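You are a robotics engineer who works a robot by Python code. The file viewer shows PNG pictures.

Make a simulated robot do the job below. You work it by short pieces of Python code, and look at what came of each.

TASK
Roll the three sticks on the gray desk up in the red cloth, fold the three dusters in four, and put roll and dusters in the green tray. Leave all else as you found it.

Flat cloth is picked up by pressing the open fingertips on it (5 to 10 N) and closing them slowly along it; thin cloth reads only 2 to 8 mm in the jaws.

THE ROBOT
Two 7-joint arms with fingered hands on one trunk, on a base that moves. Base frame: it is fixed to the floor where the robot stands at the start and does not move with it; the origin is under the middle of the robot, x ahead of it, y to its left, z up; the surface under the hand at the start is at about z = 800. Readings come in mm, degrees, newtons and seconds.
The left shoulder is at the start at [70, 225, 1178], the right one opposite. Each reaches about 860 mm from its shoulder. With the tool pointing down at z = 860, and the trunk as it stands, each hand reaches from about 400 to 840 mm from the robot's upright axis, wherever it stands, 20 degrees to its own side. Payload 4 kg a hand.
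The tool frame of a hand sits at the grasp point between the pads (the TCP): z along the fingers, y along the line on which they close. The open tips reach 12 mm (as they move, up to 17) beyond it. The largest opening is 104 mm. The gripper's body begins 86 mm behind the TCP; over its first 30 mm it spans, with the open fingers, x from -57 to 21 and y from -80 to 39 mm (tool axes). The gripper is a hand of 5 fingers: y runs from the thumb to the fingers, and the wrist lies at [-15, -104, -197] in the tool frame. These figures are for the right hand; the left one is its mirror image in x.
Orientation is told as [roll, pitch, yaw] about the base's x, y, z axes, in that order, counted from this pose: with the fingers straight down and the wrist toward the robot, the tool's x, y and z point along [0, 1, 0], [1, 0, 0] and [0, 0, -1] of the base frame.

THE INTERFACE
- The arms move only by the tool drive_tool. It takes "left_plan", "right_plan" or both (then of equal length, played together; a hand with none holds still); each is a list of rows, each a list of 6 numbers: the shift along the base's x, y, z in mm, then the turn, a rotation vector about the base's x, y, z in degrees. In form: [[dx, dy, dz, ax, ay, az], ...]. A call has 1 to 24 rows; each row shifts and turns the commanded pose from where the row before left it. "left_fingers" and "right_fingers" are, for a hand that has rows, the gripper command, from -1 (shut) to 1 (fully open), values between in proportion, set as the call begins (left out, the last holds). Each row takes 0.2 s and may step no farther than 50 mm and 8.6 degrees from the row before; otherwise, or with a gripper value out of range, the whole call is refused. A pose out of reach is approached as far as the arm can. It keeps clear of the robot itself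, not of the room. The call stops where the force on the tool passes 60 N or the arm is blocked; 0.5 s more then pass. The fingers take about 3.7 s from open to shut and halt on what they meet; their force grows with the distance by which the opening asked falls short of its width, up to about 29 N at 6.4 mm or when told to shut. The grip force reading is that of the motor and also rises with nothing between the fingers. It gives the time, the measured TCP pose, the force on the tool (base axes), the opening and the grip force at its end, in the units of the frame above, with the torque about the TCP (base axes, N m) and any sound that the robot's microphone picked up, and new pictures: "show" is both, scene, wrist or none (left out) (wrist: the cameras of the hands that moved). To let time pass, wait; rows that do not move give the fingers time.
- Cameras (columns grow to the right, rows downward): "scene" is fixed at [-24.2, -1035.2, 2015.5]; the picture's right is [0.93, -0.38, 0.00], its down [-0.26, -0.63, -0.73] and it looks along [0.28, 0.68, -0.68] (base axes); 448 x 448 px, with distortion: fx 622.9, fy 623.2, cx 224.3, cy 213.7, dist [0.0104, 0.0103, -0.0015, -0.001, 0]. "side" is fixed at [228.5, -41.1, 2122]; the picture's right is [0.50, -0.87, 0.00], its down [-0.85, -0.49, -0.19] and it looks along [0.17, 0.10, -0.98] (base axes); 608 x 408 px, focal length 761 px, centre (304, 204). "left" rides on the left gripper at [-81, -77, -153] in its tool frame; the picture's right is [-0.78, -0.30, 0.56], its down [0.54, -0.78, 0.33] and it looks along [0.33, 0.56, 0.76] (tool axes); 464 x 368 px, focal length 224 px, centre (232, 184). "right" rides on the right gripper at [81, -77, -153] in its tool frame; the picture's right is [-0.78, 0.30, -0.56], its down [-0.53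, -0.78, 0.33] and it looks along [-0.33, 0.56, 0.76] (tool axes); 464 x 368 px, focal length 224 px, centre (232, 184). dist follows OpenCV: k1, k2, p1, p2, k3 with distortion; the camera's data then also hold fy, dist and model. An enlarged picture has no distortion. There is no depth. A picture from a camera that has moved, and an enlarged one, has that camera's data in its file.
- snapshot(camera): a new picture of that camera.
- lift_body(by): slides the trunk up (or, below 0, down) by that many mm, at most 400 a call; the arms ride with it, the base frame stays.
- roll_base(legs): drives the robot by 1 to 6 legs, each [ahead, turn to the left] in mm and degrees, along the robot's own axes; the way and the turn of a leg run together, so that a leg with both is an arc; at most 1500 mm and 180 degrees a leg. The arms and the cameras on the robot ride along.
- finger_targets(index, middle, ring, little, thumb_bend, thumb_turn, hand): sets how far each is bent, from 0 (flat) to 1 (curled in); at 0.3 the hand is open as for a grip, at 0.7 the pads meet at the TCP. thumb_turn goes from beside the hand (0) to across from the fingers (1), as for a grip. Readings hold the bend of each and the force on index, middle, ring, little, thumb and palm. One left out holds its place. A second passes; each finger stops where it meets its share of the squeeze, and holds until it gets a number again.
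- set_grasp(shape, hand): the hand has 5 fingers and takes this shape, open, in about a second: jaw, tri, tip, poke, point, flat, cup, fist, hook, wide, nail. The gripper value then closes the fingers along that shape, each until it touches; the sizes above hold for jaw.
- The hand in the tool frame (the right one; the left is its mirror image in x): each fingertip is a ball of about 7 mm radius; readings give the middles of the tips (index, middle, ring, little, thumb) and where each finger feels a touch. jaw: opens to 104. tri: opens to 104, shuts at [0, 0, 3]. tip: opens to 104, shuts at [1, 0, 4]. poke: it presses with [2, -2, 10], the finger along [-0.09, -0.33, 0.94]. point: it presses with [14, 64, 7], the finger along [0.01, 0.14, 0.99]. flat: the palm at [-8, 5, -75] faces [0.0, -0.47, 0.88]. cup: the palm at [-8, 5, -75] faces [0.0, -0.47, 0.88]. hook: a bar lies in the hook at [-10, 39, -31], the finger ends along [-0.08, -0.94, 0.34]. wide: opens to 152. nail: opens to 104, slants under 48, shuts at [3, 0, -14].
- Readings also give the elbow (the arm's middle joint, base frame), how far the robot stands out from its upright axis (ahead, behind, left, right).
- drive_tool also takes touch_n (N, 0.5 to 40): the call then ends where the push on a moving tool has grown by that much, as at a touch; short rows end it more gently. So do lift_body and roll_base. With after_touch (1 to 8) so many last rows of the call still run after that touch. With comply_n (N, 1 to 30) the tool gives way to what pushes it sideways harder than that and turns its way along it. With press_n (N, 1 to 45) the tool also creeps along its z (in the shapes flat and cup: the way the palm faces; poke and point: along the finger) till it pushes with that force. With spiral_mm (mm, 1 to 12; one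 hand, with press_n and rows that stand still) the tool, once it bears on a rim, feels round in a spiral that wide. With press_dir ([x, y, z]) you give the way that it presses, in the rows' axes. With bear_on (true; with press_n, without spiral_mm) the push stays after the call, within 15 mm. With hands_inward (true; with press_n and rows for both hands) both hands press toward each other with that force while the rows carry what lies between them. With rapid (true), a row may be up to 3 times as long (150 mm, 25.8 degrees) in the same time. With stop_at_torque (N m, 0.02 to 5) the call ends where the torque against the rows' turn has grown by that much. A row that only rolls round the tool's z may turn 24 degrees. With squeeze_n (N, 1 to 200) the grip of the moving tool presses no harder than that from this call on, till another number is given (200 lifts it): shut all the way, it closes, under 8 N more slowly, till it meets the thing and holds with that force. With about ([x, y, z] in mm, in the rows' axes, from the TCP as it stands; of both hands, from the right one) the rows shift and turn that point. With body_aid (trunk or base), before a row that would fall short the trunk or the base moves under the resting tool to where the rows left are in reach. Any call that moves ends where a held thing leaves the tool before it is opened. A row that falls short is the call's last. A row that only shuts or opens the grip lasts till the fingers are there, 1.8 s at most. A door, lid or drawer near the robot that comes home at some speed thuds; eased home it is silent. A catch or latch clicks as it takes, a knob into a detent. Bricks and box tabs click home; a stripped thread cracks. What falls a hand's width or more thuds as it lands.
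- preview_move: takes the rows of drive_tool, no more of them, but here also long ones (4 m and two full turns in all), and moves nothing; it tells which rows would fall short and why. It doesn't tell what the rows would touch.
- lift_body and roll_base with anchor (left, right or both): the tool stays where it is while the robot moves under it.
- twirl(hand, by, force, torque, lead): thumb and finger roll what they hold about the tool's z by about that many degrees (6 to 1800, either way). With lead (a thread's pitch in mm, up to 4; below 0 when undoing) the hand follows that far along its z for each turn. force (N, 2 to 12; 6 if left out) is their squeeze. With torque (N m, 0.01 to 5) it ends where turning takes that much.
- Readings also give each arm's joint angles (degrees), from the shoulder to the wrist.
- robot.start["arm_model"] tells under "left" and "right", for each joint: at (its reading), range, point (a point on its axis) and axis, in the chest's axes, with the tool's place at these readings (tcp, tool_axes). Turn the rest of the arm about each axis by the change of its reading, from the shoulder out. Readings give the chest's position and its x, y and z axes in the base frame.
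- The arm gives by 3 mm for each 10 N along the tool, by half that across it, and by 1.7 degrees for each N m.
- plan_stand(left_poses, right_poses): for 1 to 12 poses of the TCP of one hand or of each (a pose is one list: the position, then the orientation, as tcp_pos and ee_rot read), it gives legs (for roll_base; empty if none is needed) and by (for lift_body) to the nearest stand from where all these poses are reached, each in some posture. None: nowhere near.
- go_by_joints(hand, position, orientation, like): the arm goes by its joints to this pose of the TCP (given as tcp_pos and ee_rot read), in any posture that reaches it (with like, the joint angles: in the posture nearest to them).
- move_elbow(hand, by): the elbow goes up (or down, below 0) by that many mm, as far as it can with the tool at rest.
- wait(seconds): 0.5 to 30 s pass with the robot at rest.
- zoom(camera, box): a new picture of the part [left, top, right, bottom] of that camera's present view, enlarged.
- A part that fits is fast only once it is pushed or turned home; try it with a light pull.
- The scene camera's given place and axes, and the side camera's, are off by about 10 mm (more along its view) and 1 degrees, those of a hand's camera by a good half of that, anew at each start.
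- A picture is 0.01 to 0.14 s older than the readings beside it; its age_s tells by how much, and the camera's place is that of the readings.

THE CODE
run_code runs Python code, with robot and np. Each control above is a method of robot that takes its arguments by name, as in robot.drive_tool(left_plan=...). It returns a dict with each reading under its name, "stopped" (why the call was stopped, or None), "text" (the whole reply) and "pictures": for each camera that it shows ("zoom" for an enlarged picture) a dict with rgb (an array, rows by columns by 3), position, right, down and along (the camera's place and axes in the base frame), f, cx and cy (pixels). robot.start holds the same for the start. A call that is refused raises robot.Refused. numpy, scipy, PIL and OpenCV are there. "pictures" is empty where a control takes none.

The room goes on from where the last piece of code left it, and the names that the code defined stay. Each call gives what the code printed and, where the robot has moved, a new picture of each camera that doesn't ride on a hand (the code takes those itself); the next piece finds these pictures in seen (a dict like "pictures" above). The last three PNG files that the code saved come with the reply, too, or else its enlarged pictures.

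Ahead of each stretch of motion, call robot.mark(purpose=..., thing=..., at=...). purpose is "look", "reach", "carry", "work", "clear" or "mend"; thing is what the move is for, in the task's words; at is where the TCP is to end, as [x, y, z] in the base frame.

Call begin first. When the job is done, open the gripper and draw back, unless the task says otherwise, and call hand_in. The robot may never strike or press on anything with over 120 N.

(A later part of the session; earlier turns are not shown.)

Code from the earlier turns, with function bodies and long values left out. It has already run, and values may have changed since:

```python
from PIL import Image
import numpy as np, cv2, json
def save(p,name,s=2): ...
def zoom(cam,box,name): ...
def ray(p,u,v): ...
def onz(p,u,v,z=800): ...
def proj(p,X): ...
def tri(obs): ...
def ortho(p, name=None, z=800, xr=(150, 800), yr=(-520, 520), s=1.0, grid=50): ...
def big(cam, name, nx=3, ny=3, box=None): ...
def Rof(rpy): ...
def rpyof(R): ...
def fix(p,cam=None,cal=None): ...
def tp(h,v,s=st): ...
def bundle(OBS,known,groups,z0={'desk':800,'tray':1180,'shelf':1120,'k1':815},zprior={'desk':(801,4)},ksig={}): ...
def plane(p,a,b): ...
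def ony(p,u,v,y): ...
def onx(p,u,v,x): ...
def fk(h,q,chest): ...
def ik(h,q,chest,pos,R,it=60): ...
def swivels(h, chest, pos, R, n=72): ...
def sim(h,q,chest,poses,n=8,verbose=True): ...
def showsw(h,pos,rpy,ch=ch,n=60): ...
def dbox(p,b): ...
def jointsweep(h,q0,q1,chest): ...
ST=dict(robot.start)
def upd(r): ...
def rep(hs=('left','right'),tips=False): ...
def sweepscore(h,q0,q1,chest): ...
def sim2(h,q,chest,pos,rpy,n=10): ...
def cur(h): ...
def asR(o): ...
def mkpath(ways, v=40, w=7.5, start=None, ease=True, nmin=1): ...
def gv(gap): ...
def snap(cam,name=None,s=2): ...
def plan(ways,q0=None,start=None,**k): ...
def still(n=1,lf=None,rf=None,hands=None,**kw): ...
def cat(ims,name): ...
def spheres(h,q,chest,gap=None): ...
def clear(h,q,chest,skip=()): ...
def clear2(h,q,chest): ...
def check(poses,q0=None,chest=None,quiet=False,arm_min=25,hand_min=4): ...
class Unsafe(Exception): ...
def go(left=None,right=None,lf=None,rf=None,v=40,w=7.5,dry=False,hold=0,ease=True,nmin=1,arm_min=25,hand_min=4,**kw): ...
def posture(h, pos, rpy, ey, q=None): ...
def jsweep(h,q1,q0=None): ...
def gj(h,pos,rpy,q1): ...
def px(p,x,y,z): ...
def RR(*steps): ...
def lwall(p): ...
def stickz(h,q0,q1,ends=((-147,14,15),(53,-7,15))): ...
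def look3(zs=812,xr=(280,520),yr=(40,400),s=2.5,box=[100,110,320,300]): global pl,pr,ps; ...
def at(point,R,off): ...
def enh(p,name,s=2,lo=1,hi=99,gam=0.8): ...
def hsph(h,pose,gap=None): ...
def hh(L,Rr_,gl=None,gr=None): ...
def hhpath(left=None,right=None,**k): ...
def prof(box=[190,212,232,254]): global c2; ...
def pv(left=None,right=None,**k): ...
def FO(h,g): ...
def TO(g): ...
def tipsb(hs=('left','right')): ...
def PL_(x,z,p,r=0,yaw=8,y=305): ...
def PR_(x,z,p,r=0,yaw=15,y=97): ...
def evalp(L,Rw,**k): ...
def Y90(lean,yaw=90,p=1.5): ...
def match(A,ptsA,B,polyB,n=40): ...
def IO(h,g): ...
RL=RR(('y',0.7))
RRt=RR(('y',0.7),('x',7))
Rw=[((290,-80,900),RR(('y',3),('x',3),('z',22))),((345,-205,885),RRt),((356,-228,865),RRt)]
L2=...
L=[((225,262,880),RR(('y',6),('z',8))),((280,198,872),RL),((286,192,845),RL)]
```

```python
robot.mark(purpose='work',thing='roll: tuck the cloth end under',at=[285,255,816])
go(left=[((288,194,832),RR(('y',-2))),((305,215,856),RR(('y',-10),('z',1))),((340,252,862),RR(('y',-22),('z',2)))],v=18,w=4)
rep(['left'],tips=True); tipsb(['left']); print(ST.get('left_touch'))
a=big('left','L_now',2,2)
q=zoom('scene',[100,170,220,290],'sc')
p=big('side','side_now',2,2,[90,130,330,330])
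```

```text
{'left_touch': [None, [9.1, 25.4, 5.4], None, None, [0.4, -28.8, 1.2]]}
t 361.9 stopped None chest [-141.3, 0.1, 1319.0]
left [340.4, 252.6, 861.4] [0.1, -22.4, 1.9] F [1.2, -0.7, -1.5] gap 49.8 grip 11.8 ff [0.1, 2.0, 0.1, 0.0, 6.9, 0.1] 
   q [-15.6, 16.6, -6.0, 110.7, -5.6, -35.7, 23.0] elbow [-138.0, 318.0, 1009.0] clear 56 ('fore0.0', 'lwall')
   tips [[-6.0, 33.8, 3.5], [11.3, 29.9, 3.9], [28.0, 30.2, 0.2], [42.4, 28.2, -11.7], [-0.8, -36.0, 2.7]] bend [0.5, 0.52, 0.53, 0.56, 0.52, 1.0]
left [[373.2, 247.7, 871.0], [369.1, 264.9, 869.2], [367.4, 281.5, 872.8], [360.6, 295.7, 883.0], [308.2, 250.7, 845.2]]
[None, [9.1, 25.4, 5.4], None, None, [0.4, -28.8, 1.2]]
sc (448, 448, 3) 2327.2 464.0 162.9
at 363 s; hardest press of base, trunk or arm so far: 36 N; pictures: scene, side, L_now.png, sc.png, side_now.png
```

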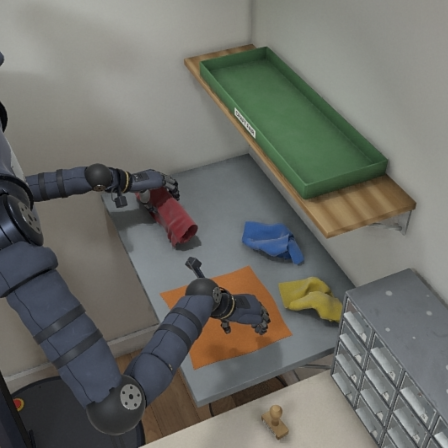

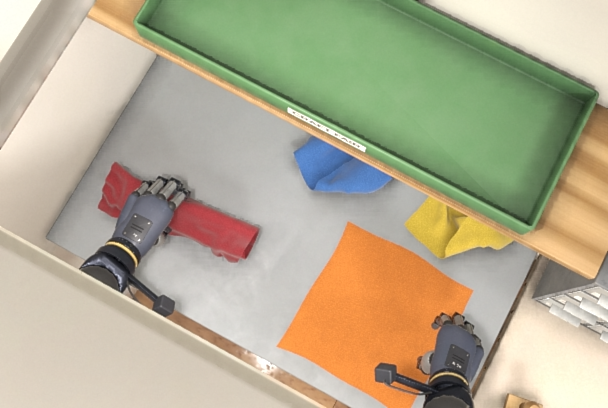

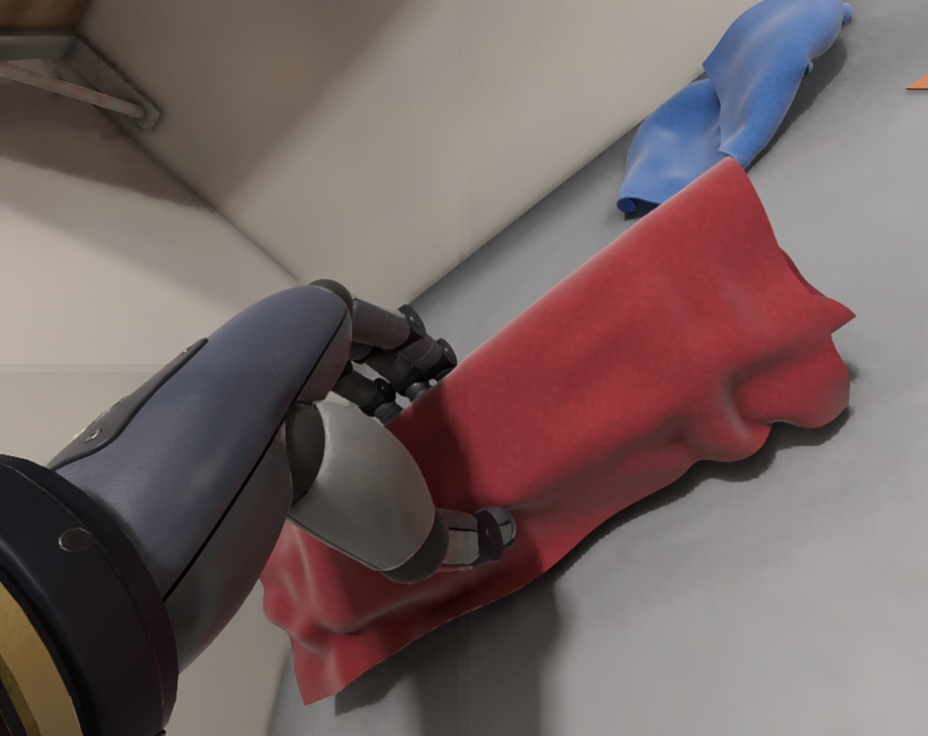

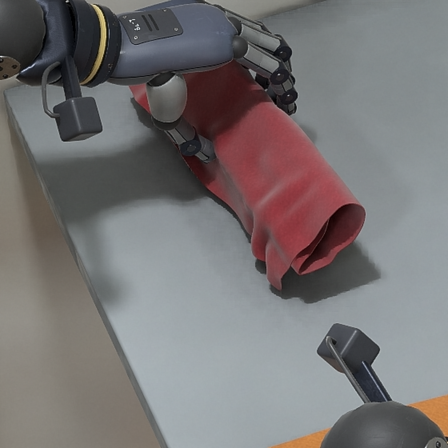

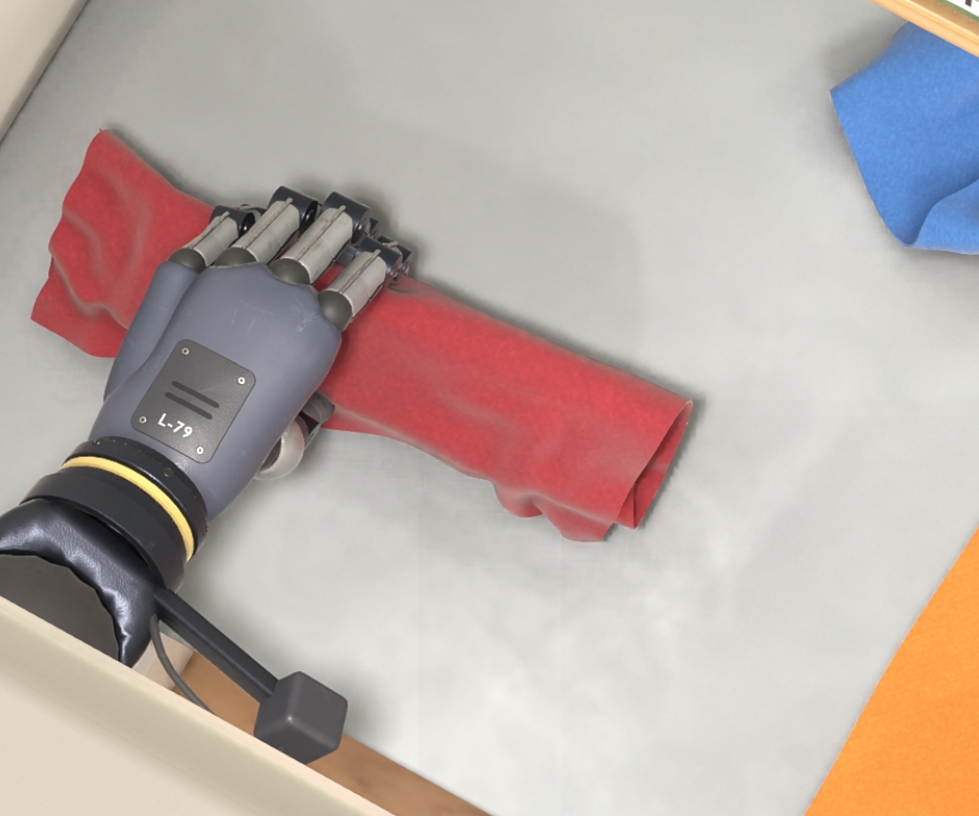

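```python
L=[((337,253,852),RR(('y',-30),('z',2))),((310,254,840),RR(('y',-28),('z',2))),((285,255,828),RR(('y',-18),('z',2))),((270,255,816.5),RR(('y',-1.5),('z',2)))]
print(evalp(L,None))
go(left=L,v=14,w=4)
rep(['left']); tipsb(['left']); print(ST.get('left_touch'))
a=big('left','L_now',2,2)
q=zoom('scene',[90,170,210,290],'sc')
p=big('side','side_now',2,2,[60,150,300,350])
```

```text
{'left': (26, 49, 347, 31, np.float64(0.0))}
{'left_touch': [None, [9.3, 25.2, 4.4], None, None, [0.3, -29.1, 1.8]]}
t 365.4 stopped None chest [-141.2, 0.2, 1318.9]
left [270.2, 254.6, 817.8] [-0.2, -1.6, 2.4] F [4.2, 0.1, -0.1] gap 49.5 grip 12.5 ff [0.2, 2.7, 0.2, 0.0, 6.3, 0.0] 
   q [-16.7, 22.0, -8.7, 113.2, 4.5, -55.8, 22.6] elbow [-141.0, 346.0, 1019.0] clear 27 ('fore0.0', 'lwall')
left [[304.3, 250.0, 815.3], [299.7, 267.1, 814.7], [299.2, 283.8, 818.3], [296.3, 298.2, 830.1], [236.5, 252.0, 813.3]]
[None, [9.3, 25.2, 4.4], None, None, [0.3, -29.1, 1.8]]
sc (448, 448, 3) 2327.2 501.3 162.9
at 370 s; hardest press of base, trunk or arm so far: 36 N; pictures: scene, side, L_now.png, sc.png, side_now.png
```

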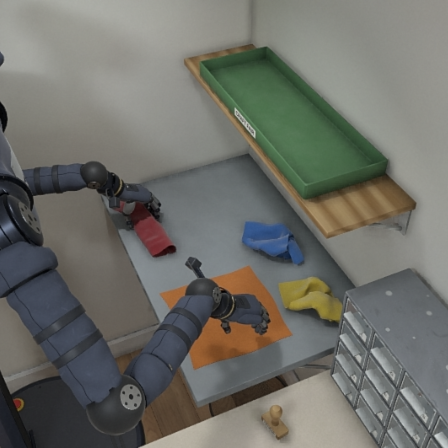

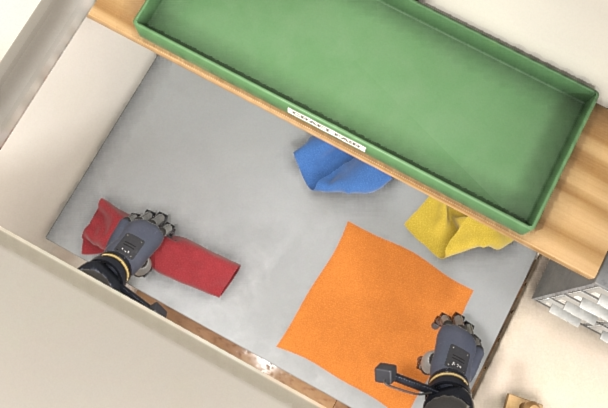

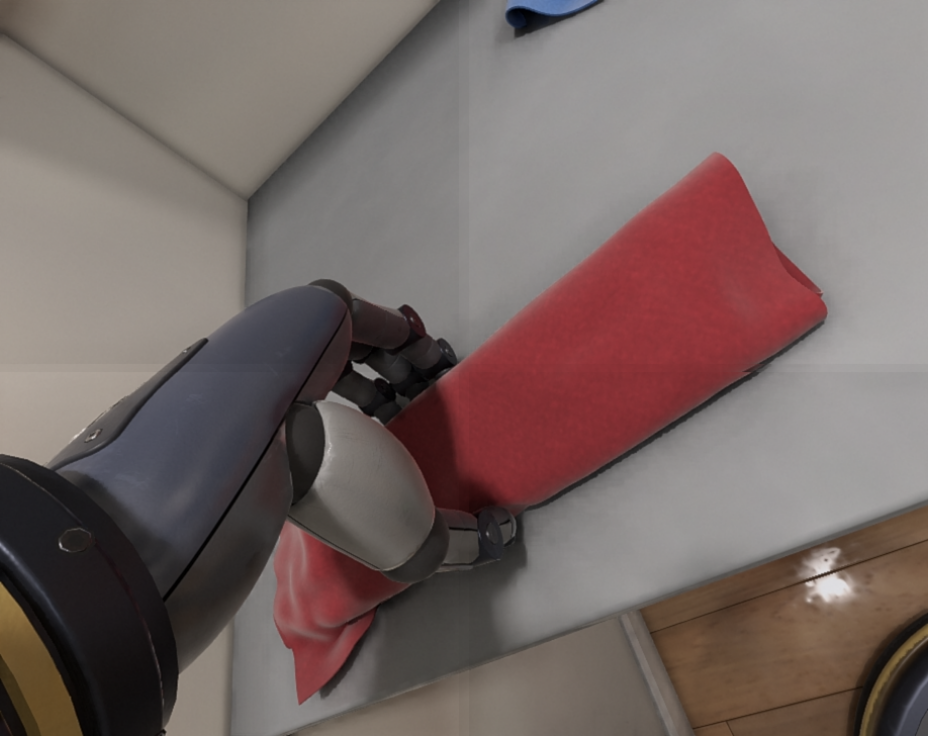

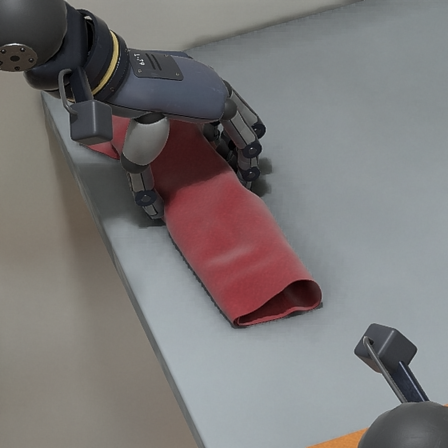

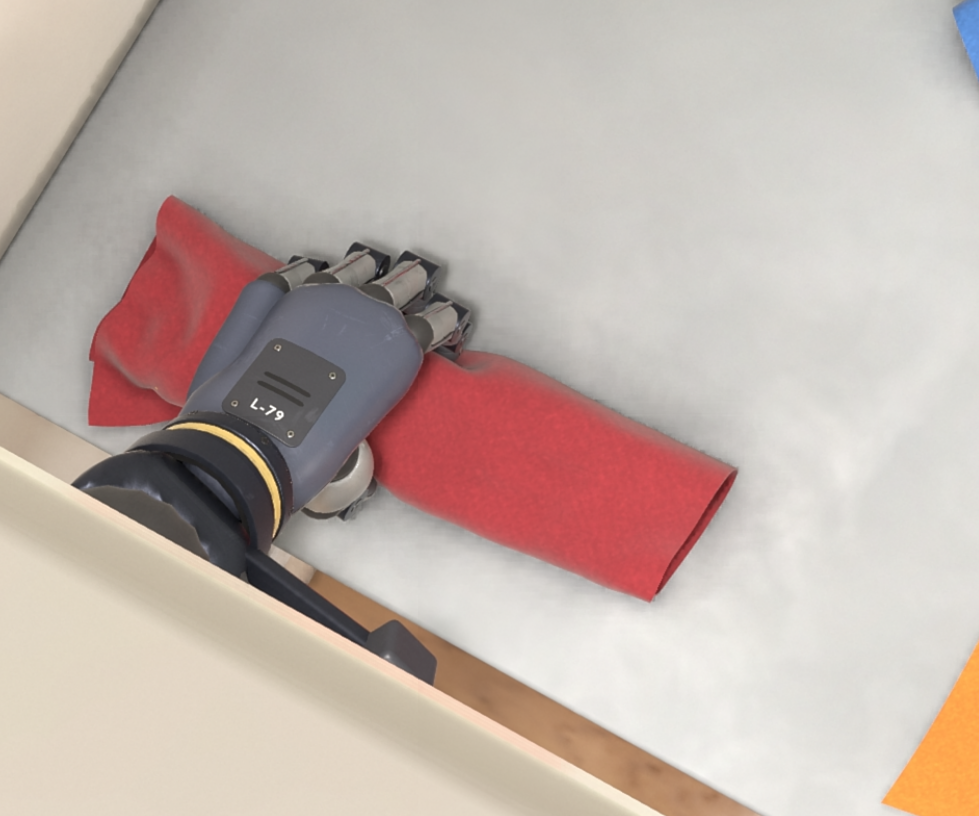

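```python
RLo=RR(('y',0),('x',-7)); RRo=RR(('y',0),('x',7))
L=[((270,253,850),RR(('y',0),('z',2))),((300,170,885),RR(('y',0),('x',-2))),((350,0,880),RLo),((357.5,-40,850),RLo)]
Rw=[((356,-229,864),RRo),((356.5,-231,862),RRo),((357,-233,857),RRo),((357,-233,850),RRo)]
print(evalp(L,Rw))
robot.mark(purpose='clear',thing='roll',at=[270,253,850])
still(4,lf=gv(80))
rep(['left'])
```

```text
{'left': (22, 76, 352, 14, np.float64(0.0)), 'right': (213, 85, -466, 38, np.float64(0.0)), 'hh': (4, 15, 15)}
{'left_mean force': [0.81, -0.25, -0.18], 'right_mean force': [1.04, 1.23, 1.46], 'hardest press of base, trunk or arm so far': '36 N', 'stops so far': 1}
t 371.5 stopped None chest [-141.4, 0.0, 1318.9]
left [270.1, 254.5, 817.5] [-0.2, -1.7, 2.4] F [0.7, -0.3, -0.1] gap 82.6 grip 0.0 ff [0.0, 0.0, 0.1, 0.0, 0.0, 0.0] 
   q [-16.7, 22.0, -8.7, 113.1, 4.4, -55.6, 22.6] elbow [-141.0, 346.0, 1019.0] clear 28 ('fore0.0', 'lwall')
at 372 s; hardest press of base, trunk or arm so far: 36 N; pictures: scene, side
```

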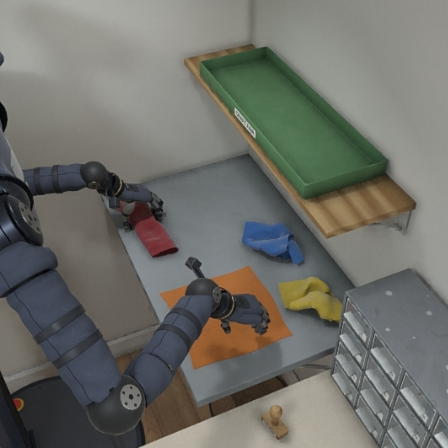

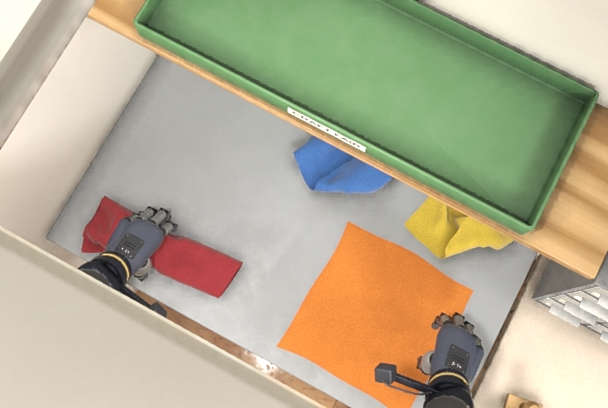

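```python
def RO(h,pitch=0,roll=9,yaw=0): return RR(('x',-roll if h=='left' else roll),('y',pitch),('z',yaw))
L=[((272,236,850),RR(('y',0),('z',2))),((300,150,885),RR(('y',0),('x',-2))),((350,0,878),RO('left')),((357.5,-37,845),RO('left'))]
Rw=[((356,-229,864),RO('right',0,7.3)),((356.5,-232,862),RO('right',0,8)),((357,-237,855),RO('right')),((357,-237,845),RO('right'))]
print(evalp(L,Rw))
ok=go(left=L,right=Rw,dry=True)
```

```text
{'left': (29, 72, 344, 15, np.float64(0.0)), 'right': (209, 79, -468, 38, np.float64(0.0)), 'hh': (24, 15, 15)}
 chk left 10 rows q [  8.  -8. -31.  90. -16. -65.  35.] elbow [-11. 167. 999.] err 0.0 margin 15 arm 29 ('fore0.0', 'lwall') hand 72 ('hand10', 'desk')
 chk right 10 rows q [ 20.  50. -50. 102.  23. -47.  56.] elbow [  16. -469. 1114.] err 0.0 margin 38 arm 209 ('fore0.8', 'desk') hand 79 ('hand10', 'desk')
10 rows; every row is in reach
at 372 s; hardest press of base, trunk or arm so far: 36 N; pictures: scene, side
```

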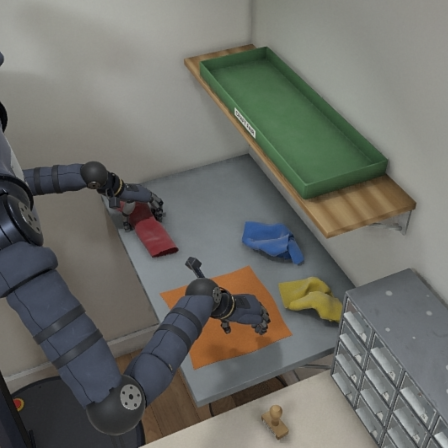

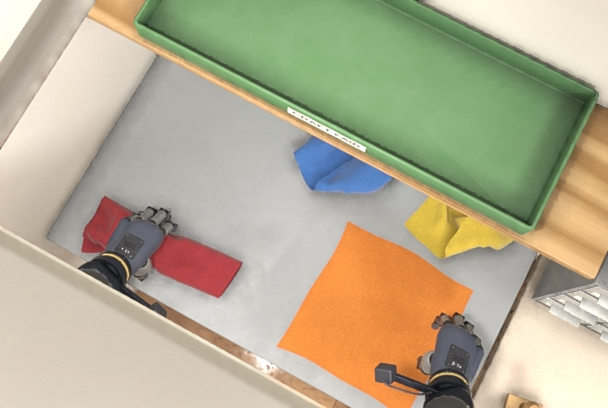

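```python
robot.mark(purpose='reach',thing='orange duster',at=[357,-37,815])
L=[((271,247,848),RR(('y',0),('z',2))),((300,150,885),RR(('y',0),('x',-2))),((350,0,878),RO('left')),((357.5,-37,835),RO('left'))]
Rw=[((356,-229,864),RO('right',0,7.3)),((356.5,-232,862),RO('right',0,8)),((357,-237,855),RO('right')),((357,-237,835),RO('right'))]
print(evalp(L,Rw))
go(left=L,right=Rw,lf=gv(46),v=38,arm_min=22)
rep(); tipsb(['left','right'])
p=big('side','side_now',3,3,[60,150,540,408])
ortho(fix(p,'side'),'o1.png',z=802,xr=(180,520),yr=(-340,450),s=1.8)
a=big('left','L_now',2,2); b=big('right','R_now',2,2)
Image.fromarray(np.hstack([a['rgb'],b['rgb']])).save('LR.png')
ortho(fix(p,'side'),'o1.png',z=802,xr=(180,520),yr=(-340,450),s=1.8)
```

```text
{'left': (25, 69, 349, 15, np.float64(0.0)), 'right': (201, 69, -466, 38, np.float64(0.0)), 'hh': (24, 15, 15)}
t 374.2 stopped None chest [-141.4, 0.0, 1319.0]
left [357.1, -37.3, 834.4] [-9.0, 0.3, -0.1] F [0.4, 0.3, 0.1] gap 45.3 grip 0.0 ff [0.0, 0.0, 0.1, 0.1, 0.0, 0.0] 
   q [19.6, 5.9, -50.6, 88.3, -5.6, -67.2, 57.0] elbow [51.0, 243.0, 1012.0] clear 132 ('fore0.0', 'lwall')
right [357.2, -236.9, 834.9] [9.0, -0.1, -0.4] F [1.7, 1.0, 2.7] gap 46.2 grip 0.2 ff [0.1, 0.1, 0.0, 0.0, 0.0, 0.0] 
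   q [19.1, 49.3, -50.2, 100.7, 21.9, -45.6, 56.3] elbow [14.0, -465.0, 1109.0] clear 120 ('hand3', 'table')
left [[387.0, -43.6, 831.1], [387.1, -27.2, 828.8], [387.7, -9.8, 830.4], [390.4, 7.5, 839.3], [326.1, -37.7, 831.2]]
right [[387.8, -230.0, 831.9], [387.5, -247.9, 829.3], [387.4, -263.7, 830.3], [389.5, -280.5, 840.6], [325.9, -236.0, 831.4]]
at 374 s; hardest press of base, trunk or arm so far: 36 N; pictures: scene, side, R_now.png, LR.png, o1.png
```

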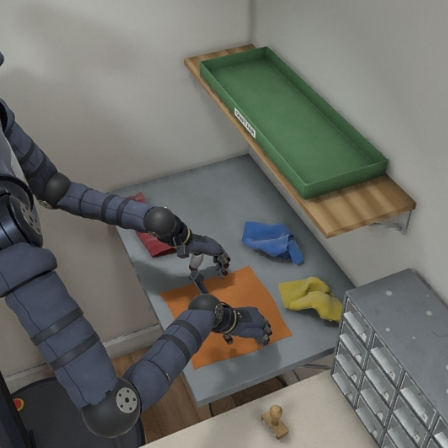

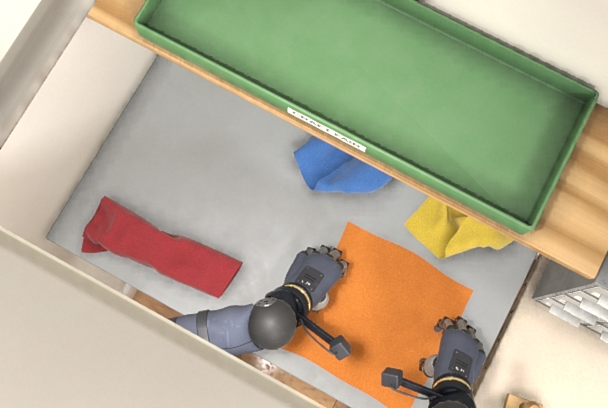

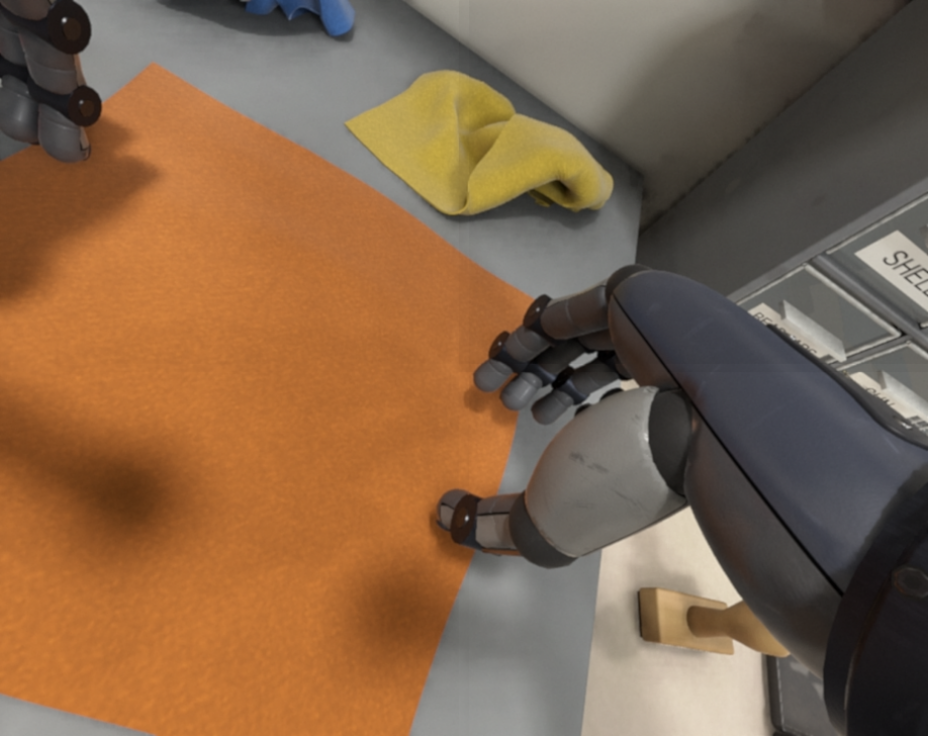

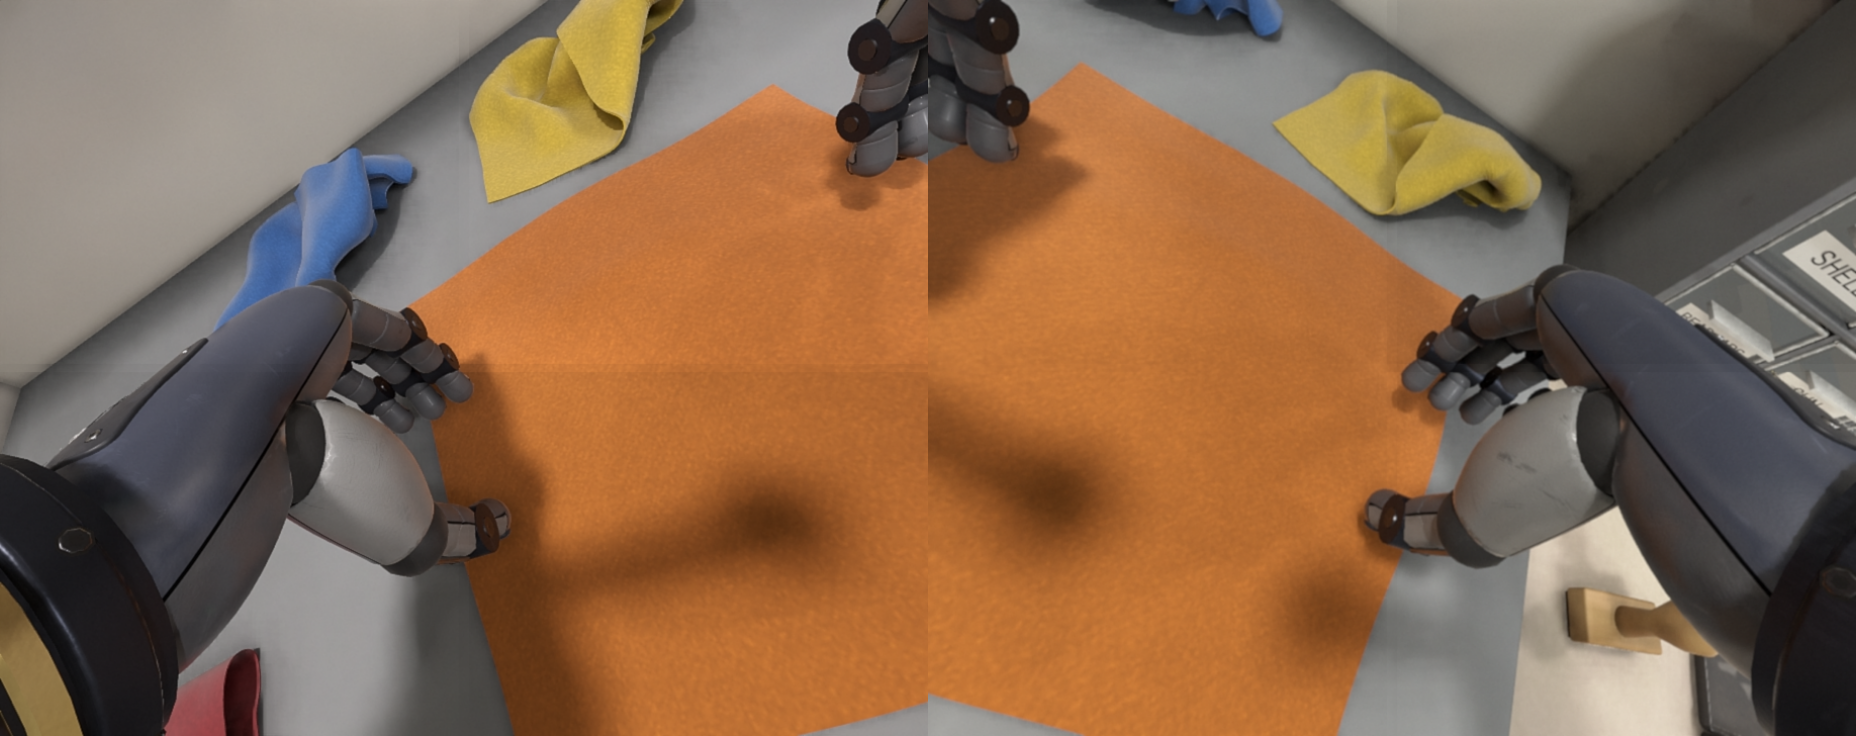

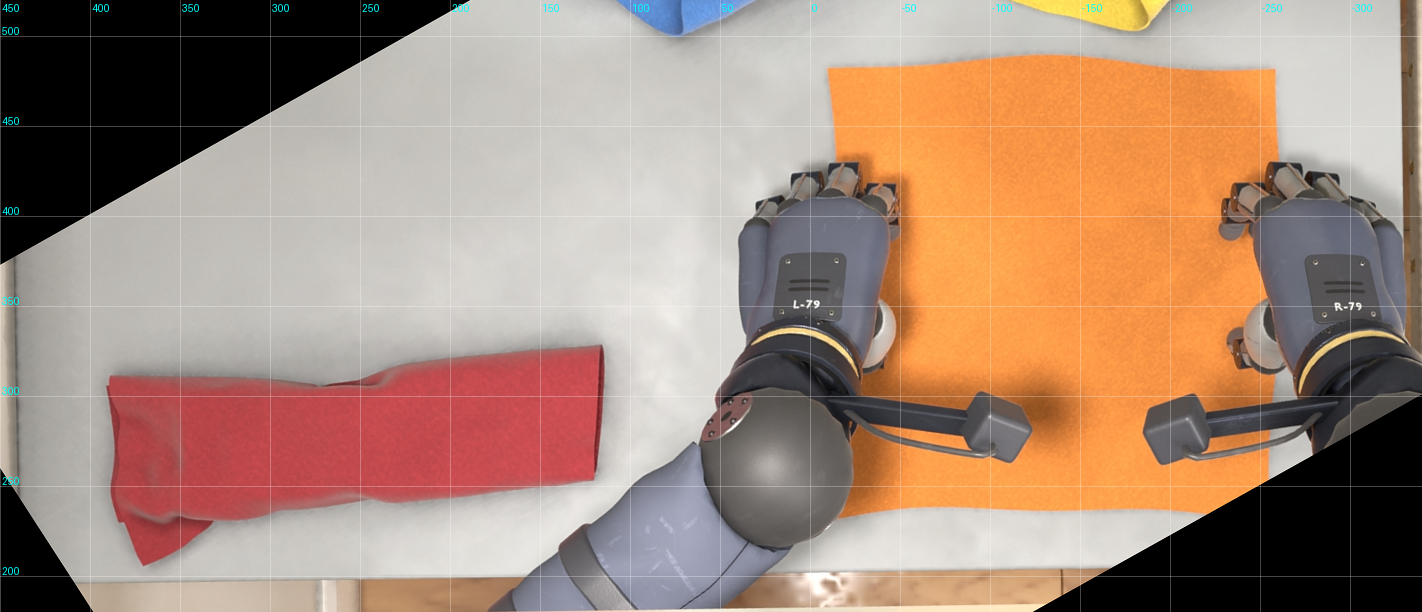

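```python
A=ortho(fix(a,'left'),None,z=803,xr=(200,520),yr=(-300,40),s=2,grid=25); B=ortho(fix(b,'right'),None,z=803,xr=(200,520),yr=(-300,40),s=2,grid=25)
Image.fromarray(np.hstack([np.asarray(A),np.asarray(B)])).save('o2.png')
```

```text
at 374 s; hardest press of base, trunk or arm so far: 36 N; pictures: o2.png
```

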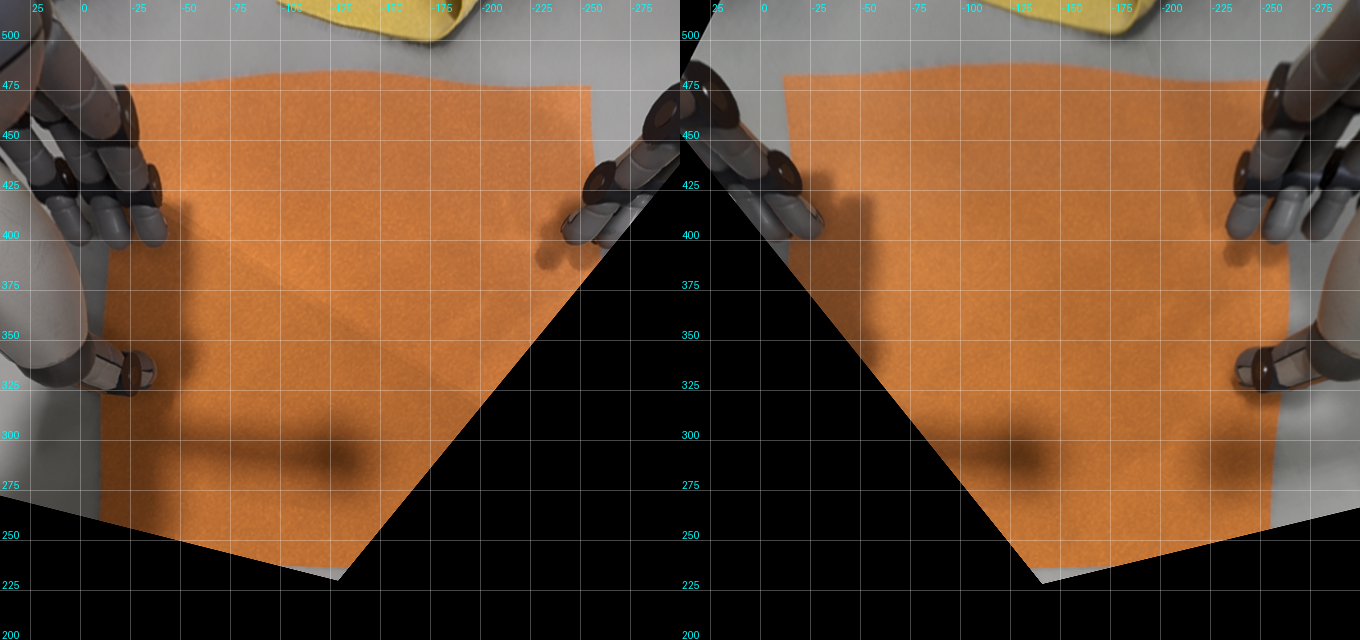

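```python
go(left=[((357.5,-38,816),RO('left',-0.6))],right=[((357.3,-237,816),RO('right',-0.6))],v=12)
still(6,hands=['left','right'],press_n=9,press_dir=[0,0,-1])
rep(); tipsb(['left','right'])
still(8,lf=-1,rf=-1,squeeze_n=20,press_n=9,press_dir=[0,0,-1])
rep(); tipsb(['left','right'])
def LR(name='LR.png'):
    a=big('left',None,2,2); b=big('right',None,2,2)
    Image.fromarray(np.hstack([a['rgb'],b['rgb']])).save(name); return a,b
a,b=LR()
q=big('scene','sc',2,2,[130,220,330,400])
```

```text
{'left_mean force': [-0.57, 0.63, 6.09], 'right_mean force': [1.63, -0.3, 5.58], 'hardest press of base, trunk or arm so far': '36 N', 'stops so far': 1}
t 376.4 stopped None chest [-143.1, 0.5, 1319.0]
left [358.5, -37.5, 813.2] [-9.0, -1.2, -0.1] F [-0.7, 1.1, 8.4] gap 45.9 grip 0.1 ff [0.0, 0.0, 0.1, 0.1, 0.0, 0.1] 
   q [18.6, 5.4, -51.0, 84.4, -8.4, -62.3, 58.5] elbow [46.0, 241.0, 1010.0] clear 134 ('fore0.0', 'lwall')
right [357.7, -237.0, 813.4] [8.8, -1.2, -0.1] F [1.8, -0.4, 8.5] gap 46.4 grip 0.0 ff [0.1, 0.1, 0.1, 0.0, 0.0, 0.1] 
   q [17.6, 47.2, -50.2, 96.9, 18.9, -42.1, 56.2] elbow [12.0, -457.0, 1099.0] clear 104 ('hand3', 'table')
left [[388.4, -43.8, 810.7], [388.0, -27.8, 809.3], [389.2, -10.0, 810.0], [391.7, 7.3, 818.9], [327.6, -37.9, 809.2]]
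right [[388.3, -229.9, 811.0], [387.4, -247.3, 809.0], [388.1, -263.7, 809.5], [390.1, -280.4, 819.9], [326.5, -236.3, 809.3]]
{'left_mean force': [1.77, -0.77, 8.67], 'left_touch': [None, None, [31.5, -3.3, 7.7], None, None], 'right_mean force': [1.98, 0.89, 7.6], 'hardest press of base, trunk or arm so far': '36 N', 'stops so far': 1}
t 380.9 stopped None chest [-142.9, 0.4, 1319.0]
left [358.8, -39.4, 812.7] [-9.1, -1.3, -0.2] F [1.6, -0.4, 8.2] gap 0.0 grip 19.9 ff [0.0, 0.1, 1.8, 0.1, 0.0, 0.0] 
   q [18.5, 5.2, -51.0, 84.1, -8.6, -62.0, 58.6] elbow [45.0, 239.0, 1010.0] clear 136 ('fore0.0', 'lwall')
right [358.1, -235.8, 811.7] [9.0, -1.2, 0.1] F [2.3, 0.5, 8.3] gap 3.8 grip 19.9 ff [0.0, 0.0, 0.0, 0.0, 0.1, 0.0] 
   q [17.6, 47.0, -50.3, 96.5, 19.0, -41.6, 55.9] elbow [12.0, -456.0, 1098.0] clear 103 ('hand3', 'table')
left [[365.2, -49.1, 809.6], [360.3, -28.5, 809.3], [358.9, -11.9, 807.6], [359.4, 3.5, 817.6], [352.6, -41.0, 809.8]]
right [[355.7, -229.9, 810.2], [379.7, -246.6, 808.5], [366.5, -263.2, 809.6], [367.6, -279.0, 817.4], [365.8, -240.2, 813.3]]
at 381 s; hardest press of base, trunk or arm so far: 36 N; pictures: scene, side, LR.png, sc.png
```

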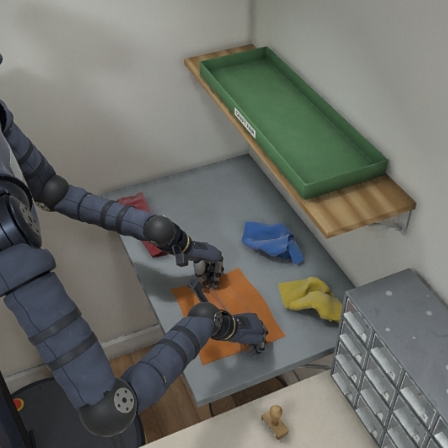

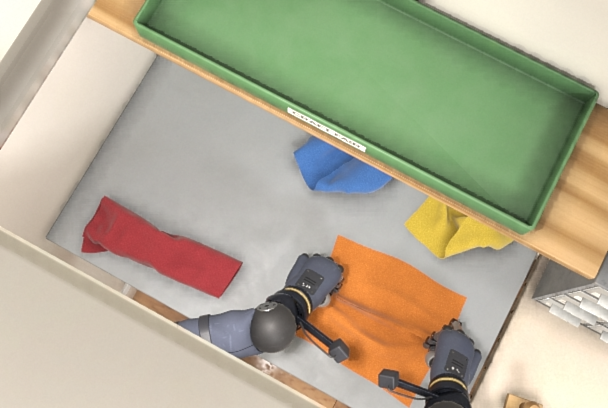

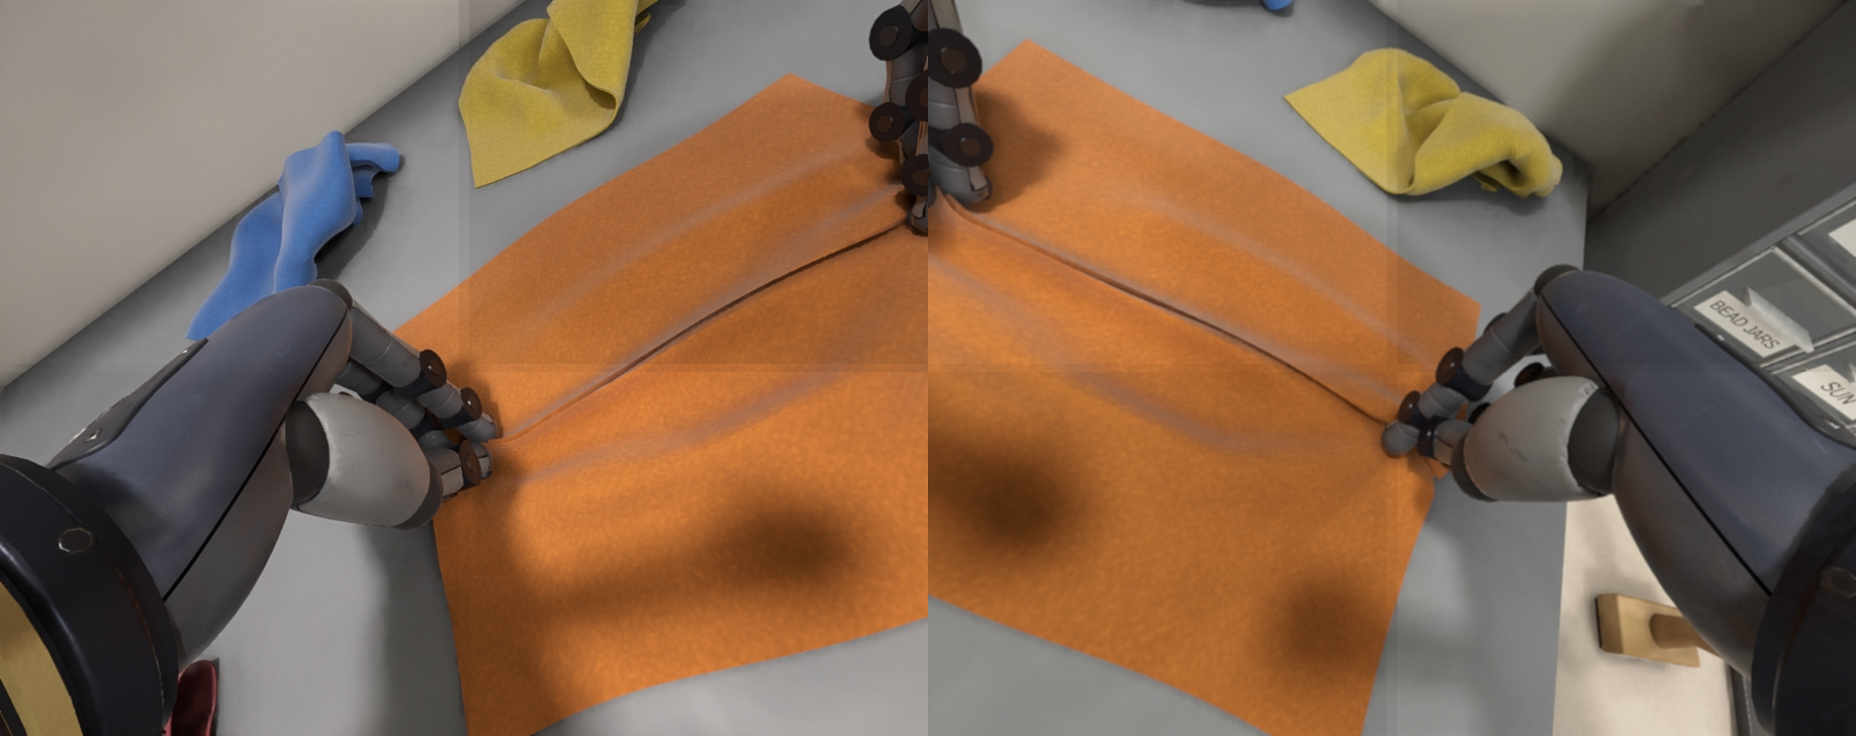

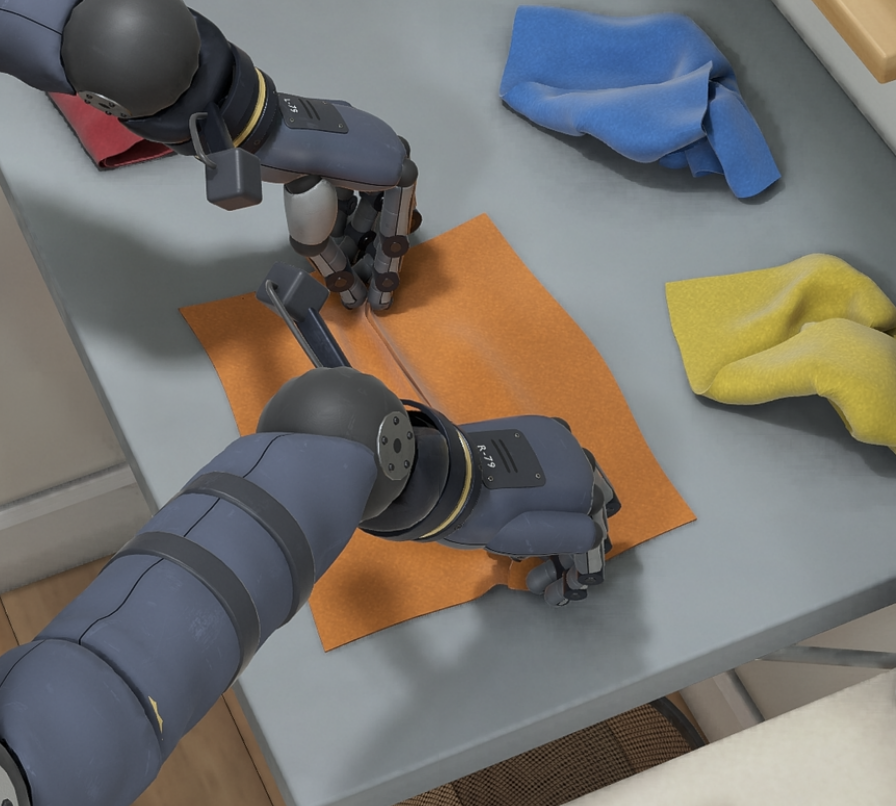

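```python
p=big('side',None,3,3,[240,180,540,408])
A=ortho(fix(p,'side'),None,z=803,xr=(200,520),yr=(-300,40),s=2,grid=25)
B=ortho(fix(a,'left'),None,z=803,xr=(200,520),yr=(-300,40),s=2,grid=25); C=ortho(fix(b,'right'),None,z=803,xr=(200,520),yr=(-300,40),s=2,grid=25)
Image.fromarray(np.hstack([np.asarray(A),np.asarray(B),np.asarray(C)])).save('o2.png')
za=zoom('left',[190,170,290,260],'za'); zb=zoom('right',[190,170,290,260],'zb')
Image.fromarray(np.hstack([cv2.resize(np.asarray(z['rgb']),None,fx=2,fy=2,interpolation=cv2.INTER_CUBIC) for z in (za,zb)])).save('zz.png')
```

```text
za (368, 464, 3) 917.5 199.3 57.2
zb (368, 464, 3) 917.5 199.3 57.2
at 381 s; hardest press of base, trunk or arm so far: 36 N; pictures: za.png, zb.png, zz.png
```

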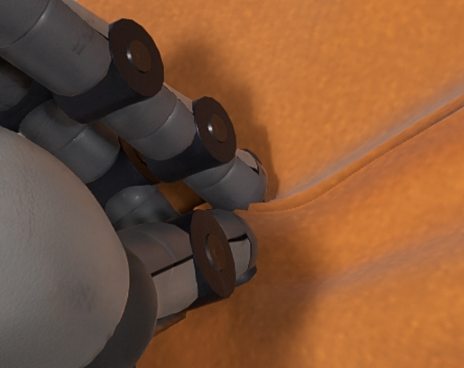

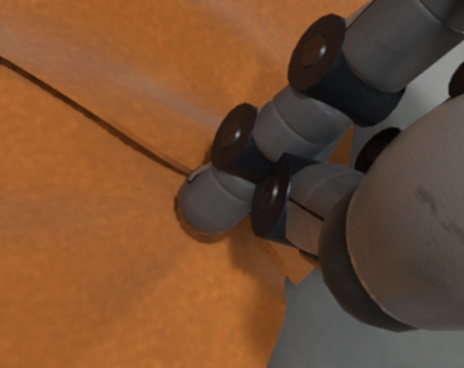

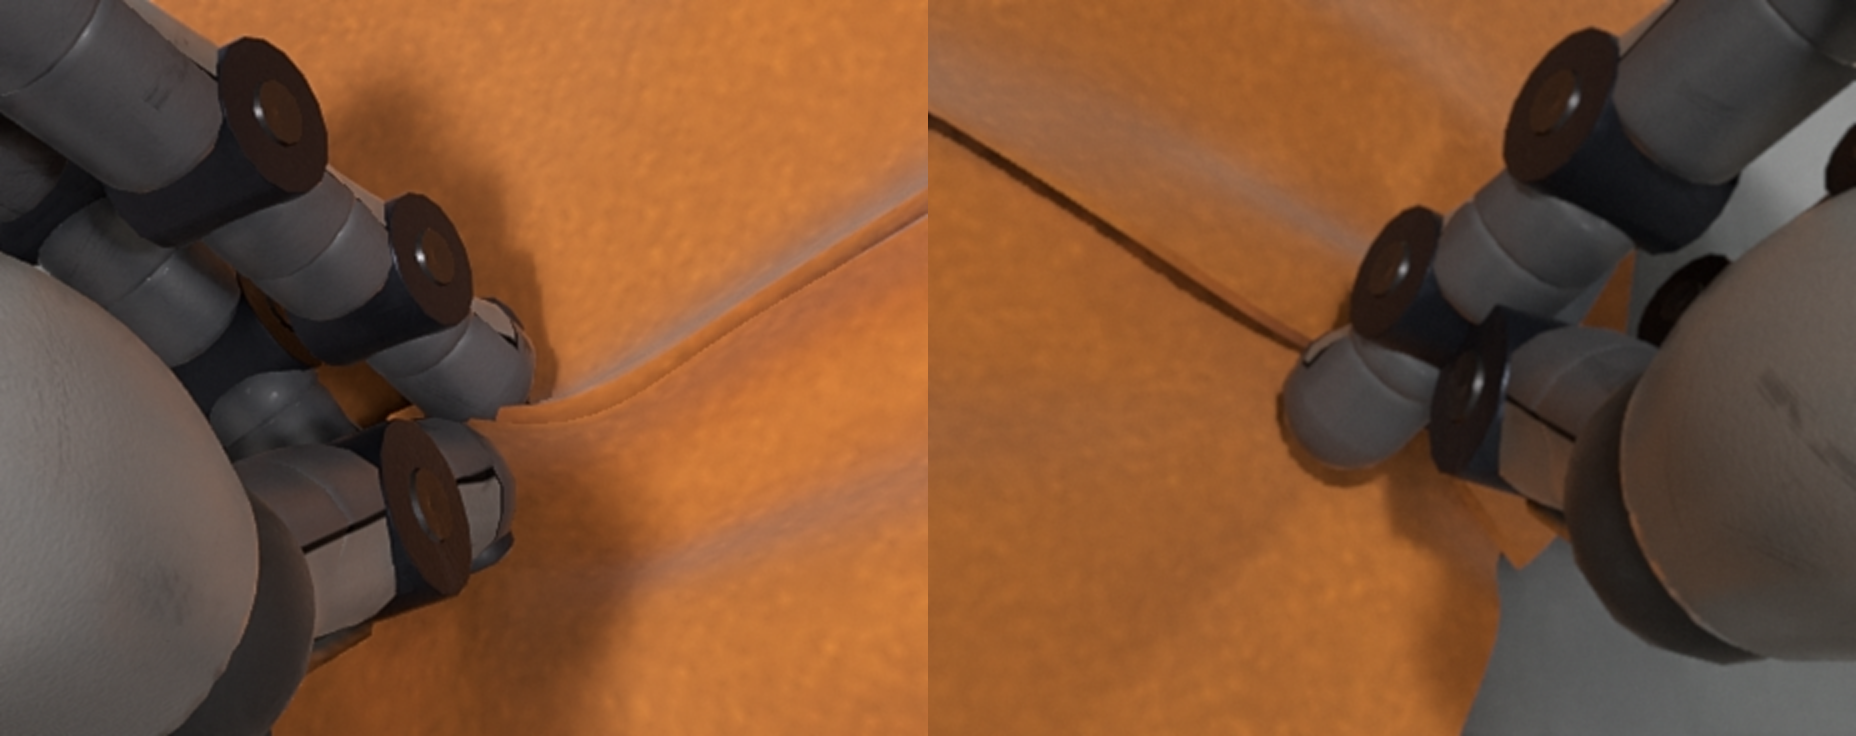

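View o2.png

```text
The path o2.png is not an absolute path, it should start with `/`. Maybe you meant /o2.png?
```

```python
Image.fromarray(np.hstack([np.asarray(A),np.asarray(B),np.asarray(C)])).save('o2.png'); rep(tips=True)
```

```text
t 380.9 stopped None chest [-142.9, 0.4, 1319.0]
left [358.8, -39.4, 812.7] [-9.1, -1.3, -0.2] F [1.6, -0.4, 8.2] gap 0.0 grip 19.9 ff [0.0, 0.1, 1.8, 0.1, 0.0, 0.0] 
   q [18.5, 5.2, -51.0, 84.1, -8.6, -62.0, 58.6] elbow [45.0, 239.0, 1010.0] clear 136 ('fore0.0', 'lwall')
   tips [[-9.0, 6.4, 4.7], [11.3, 1.4, 1.7], [28.0, -0.1, 0.7], [41.6, 0.6, -11.6], [-1.2, -6.3, 3.0]] bend [0.68, 0.72, 0.72, 0.72, 0.71, 1.0]
right [358.1, -235.8, 811.7] [9.0, -1.2, 0.1] F [2.3, 0.5, 8.3] gap 3.8 grip 19.9 ff [0.0, 0.0, 0.0, 0.0, 0.1, 0.0] 
   q [17.6, 47.0, -50.3, 96.5, 19.0, -41.6, 55.9] elbow [12.0, -456.0, 1098.0] clear 103 ('hand3', 'table')
   tips [[5.6, -2.4, 2.4], [-11.3, 21.5, 1.9], [-27.4, 8.3, -2.0], [-41.8, 9.5, -12.2], [-4.1, 7.7, -2.1]] bend [0.72, 0.61, 0.7, 0.7, 0.7, 1.0]
at 381 s; hardest press of base, trunk or arm so far: 36 N; pictures: none, as the robot has not moved
```

```python
Image.fromarray(np.hstack([np.asarray(A),np.asarray(B),np.asarray(C)])).save('o3.png')
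```

```text
at 381 s; hardest press of base, trunk or arm so far: 36 N; pictures: none, as the robot has not moved
```

```python
A=ortho(fix(p,'side'),None,z=802,xr=(210,510),yr=(-300,40),s=2,grid=25)
B=ortho(fix(a,'left'),None,z=802,xr=(210,510),yr=(-300,40),s=2,grid=25); C=ortho(fix(b,'right'),None,z=802,xr=(210,510),yr=(-300,40),s=2,grid=25)
im=np.hstack([np.asarray(A),np.asarray(B),np.asarray(C)]); print(im.shape)
Image.fromarray(im).resize((1800,int(1800*im.shape[0]/im.shape[1]))).save('o4.png')
```

```text
(600, 2040, 3)
at 381 s; hardest press of base, trunk or arm so far: 36 N; pictures: o4.png
```

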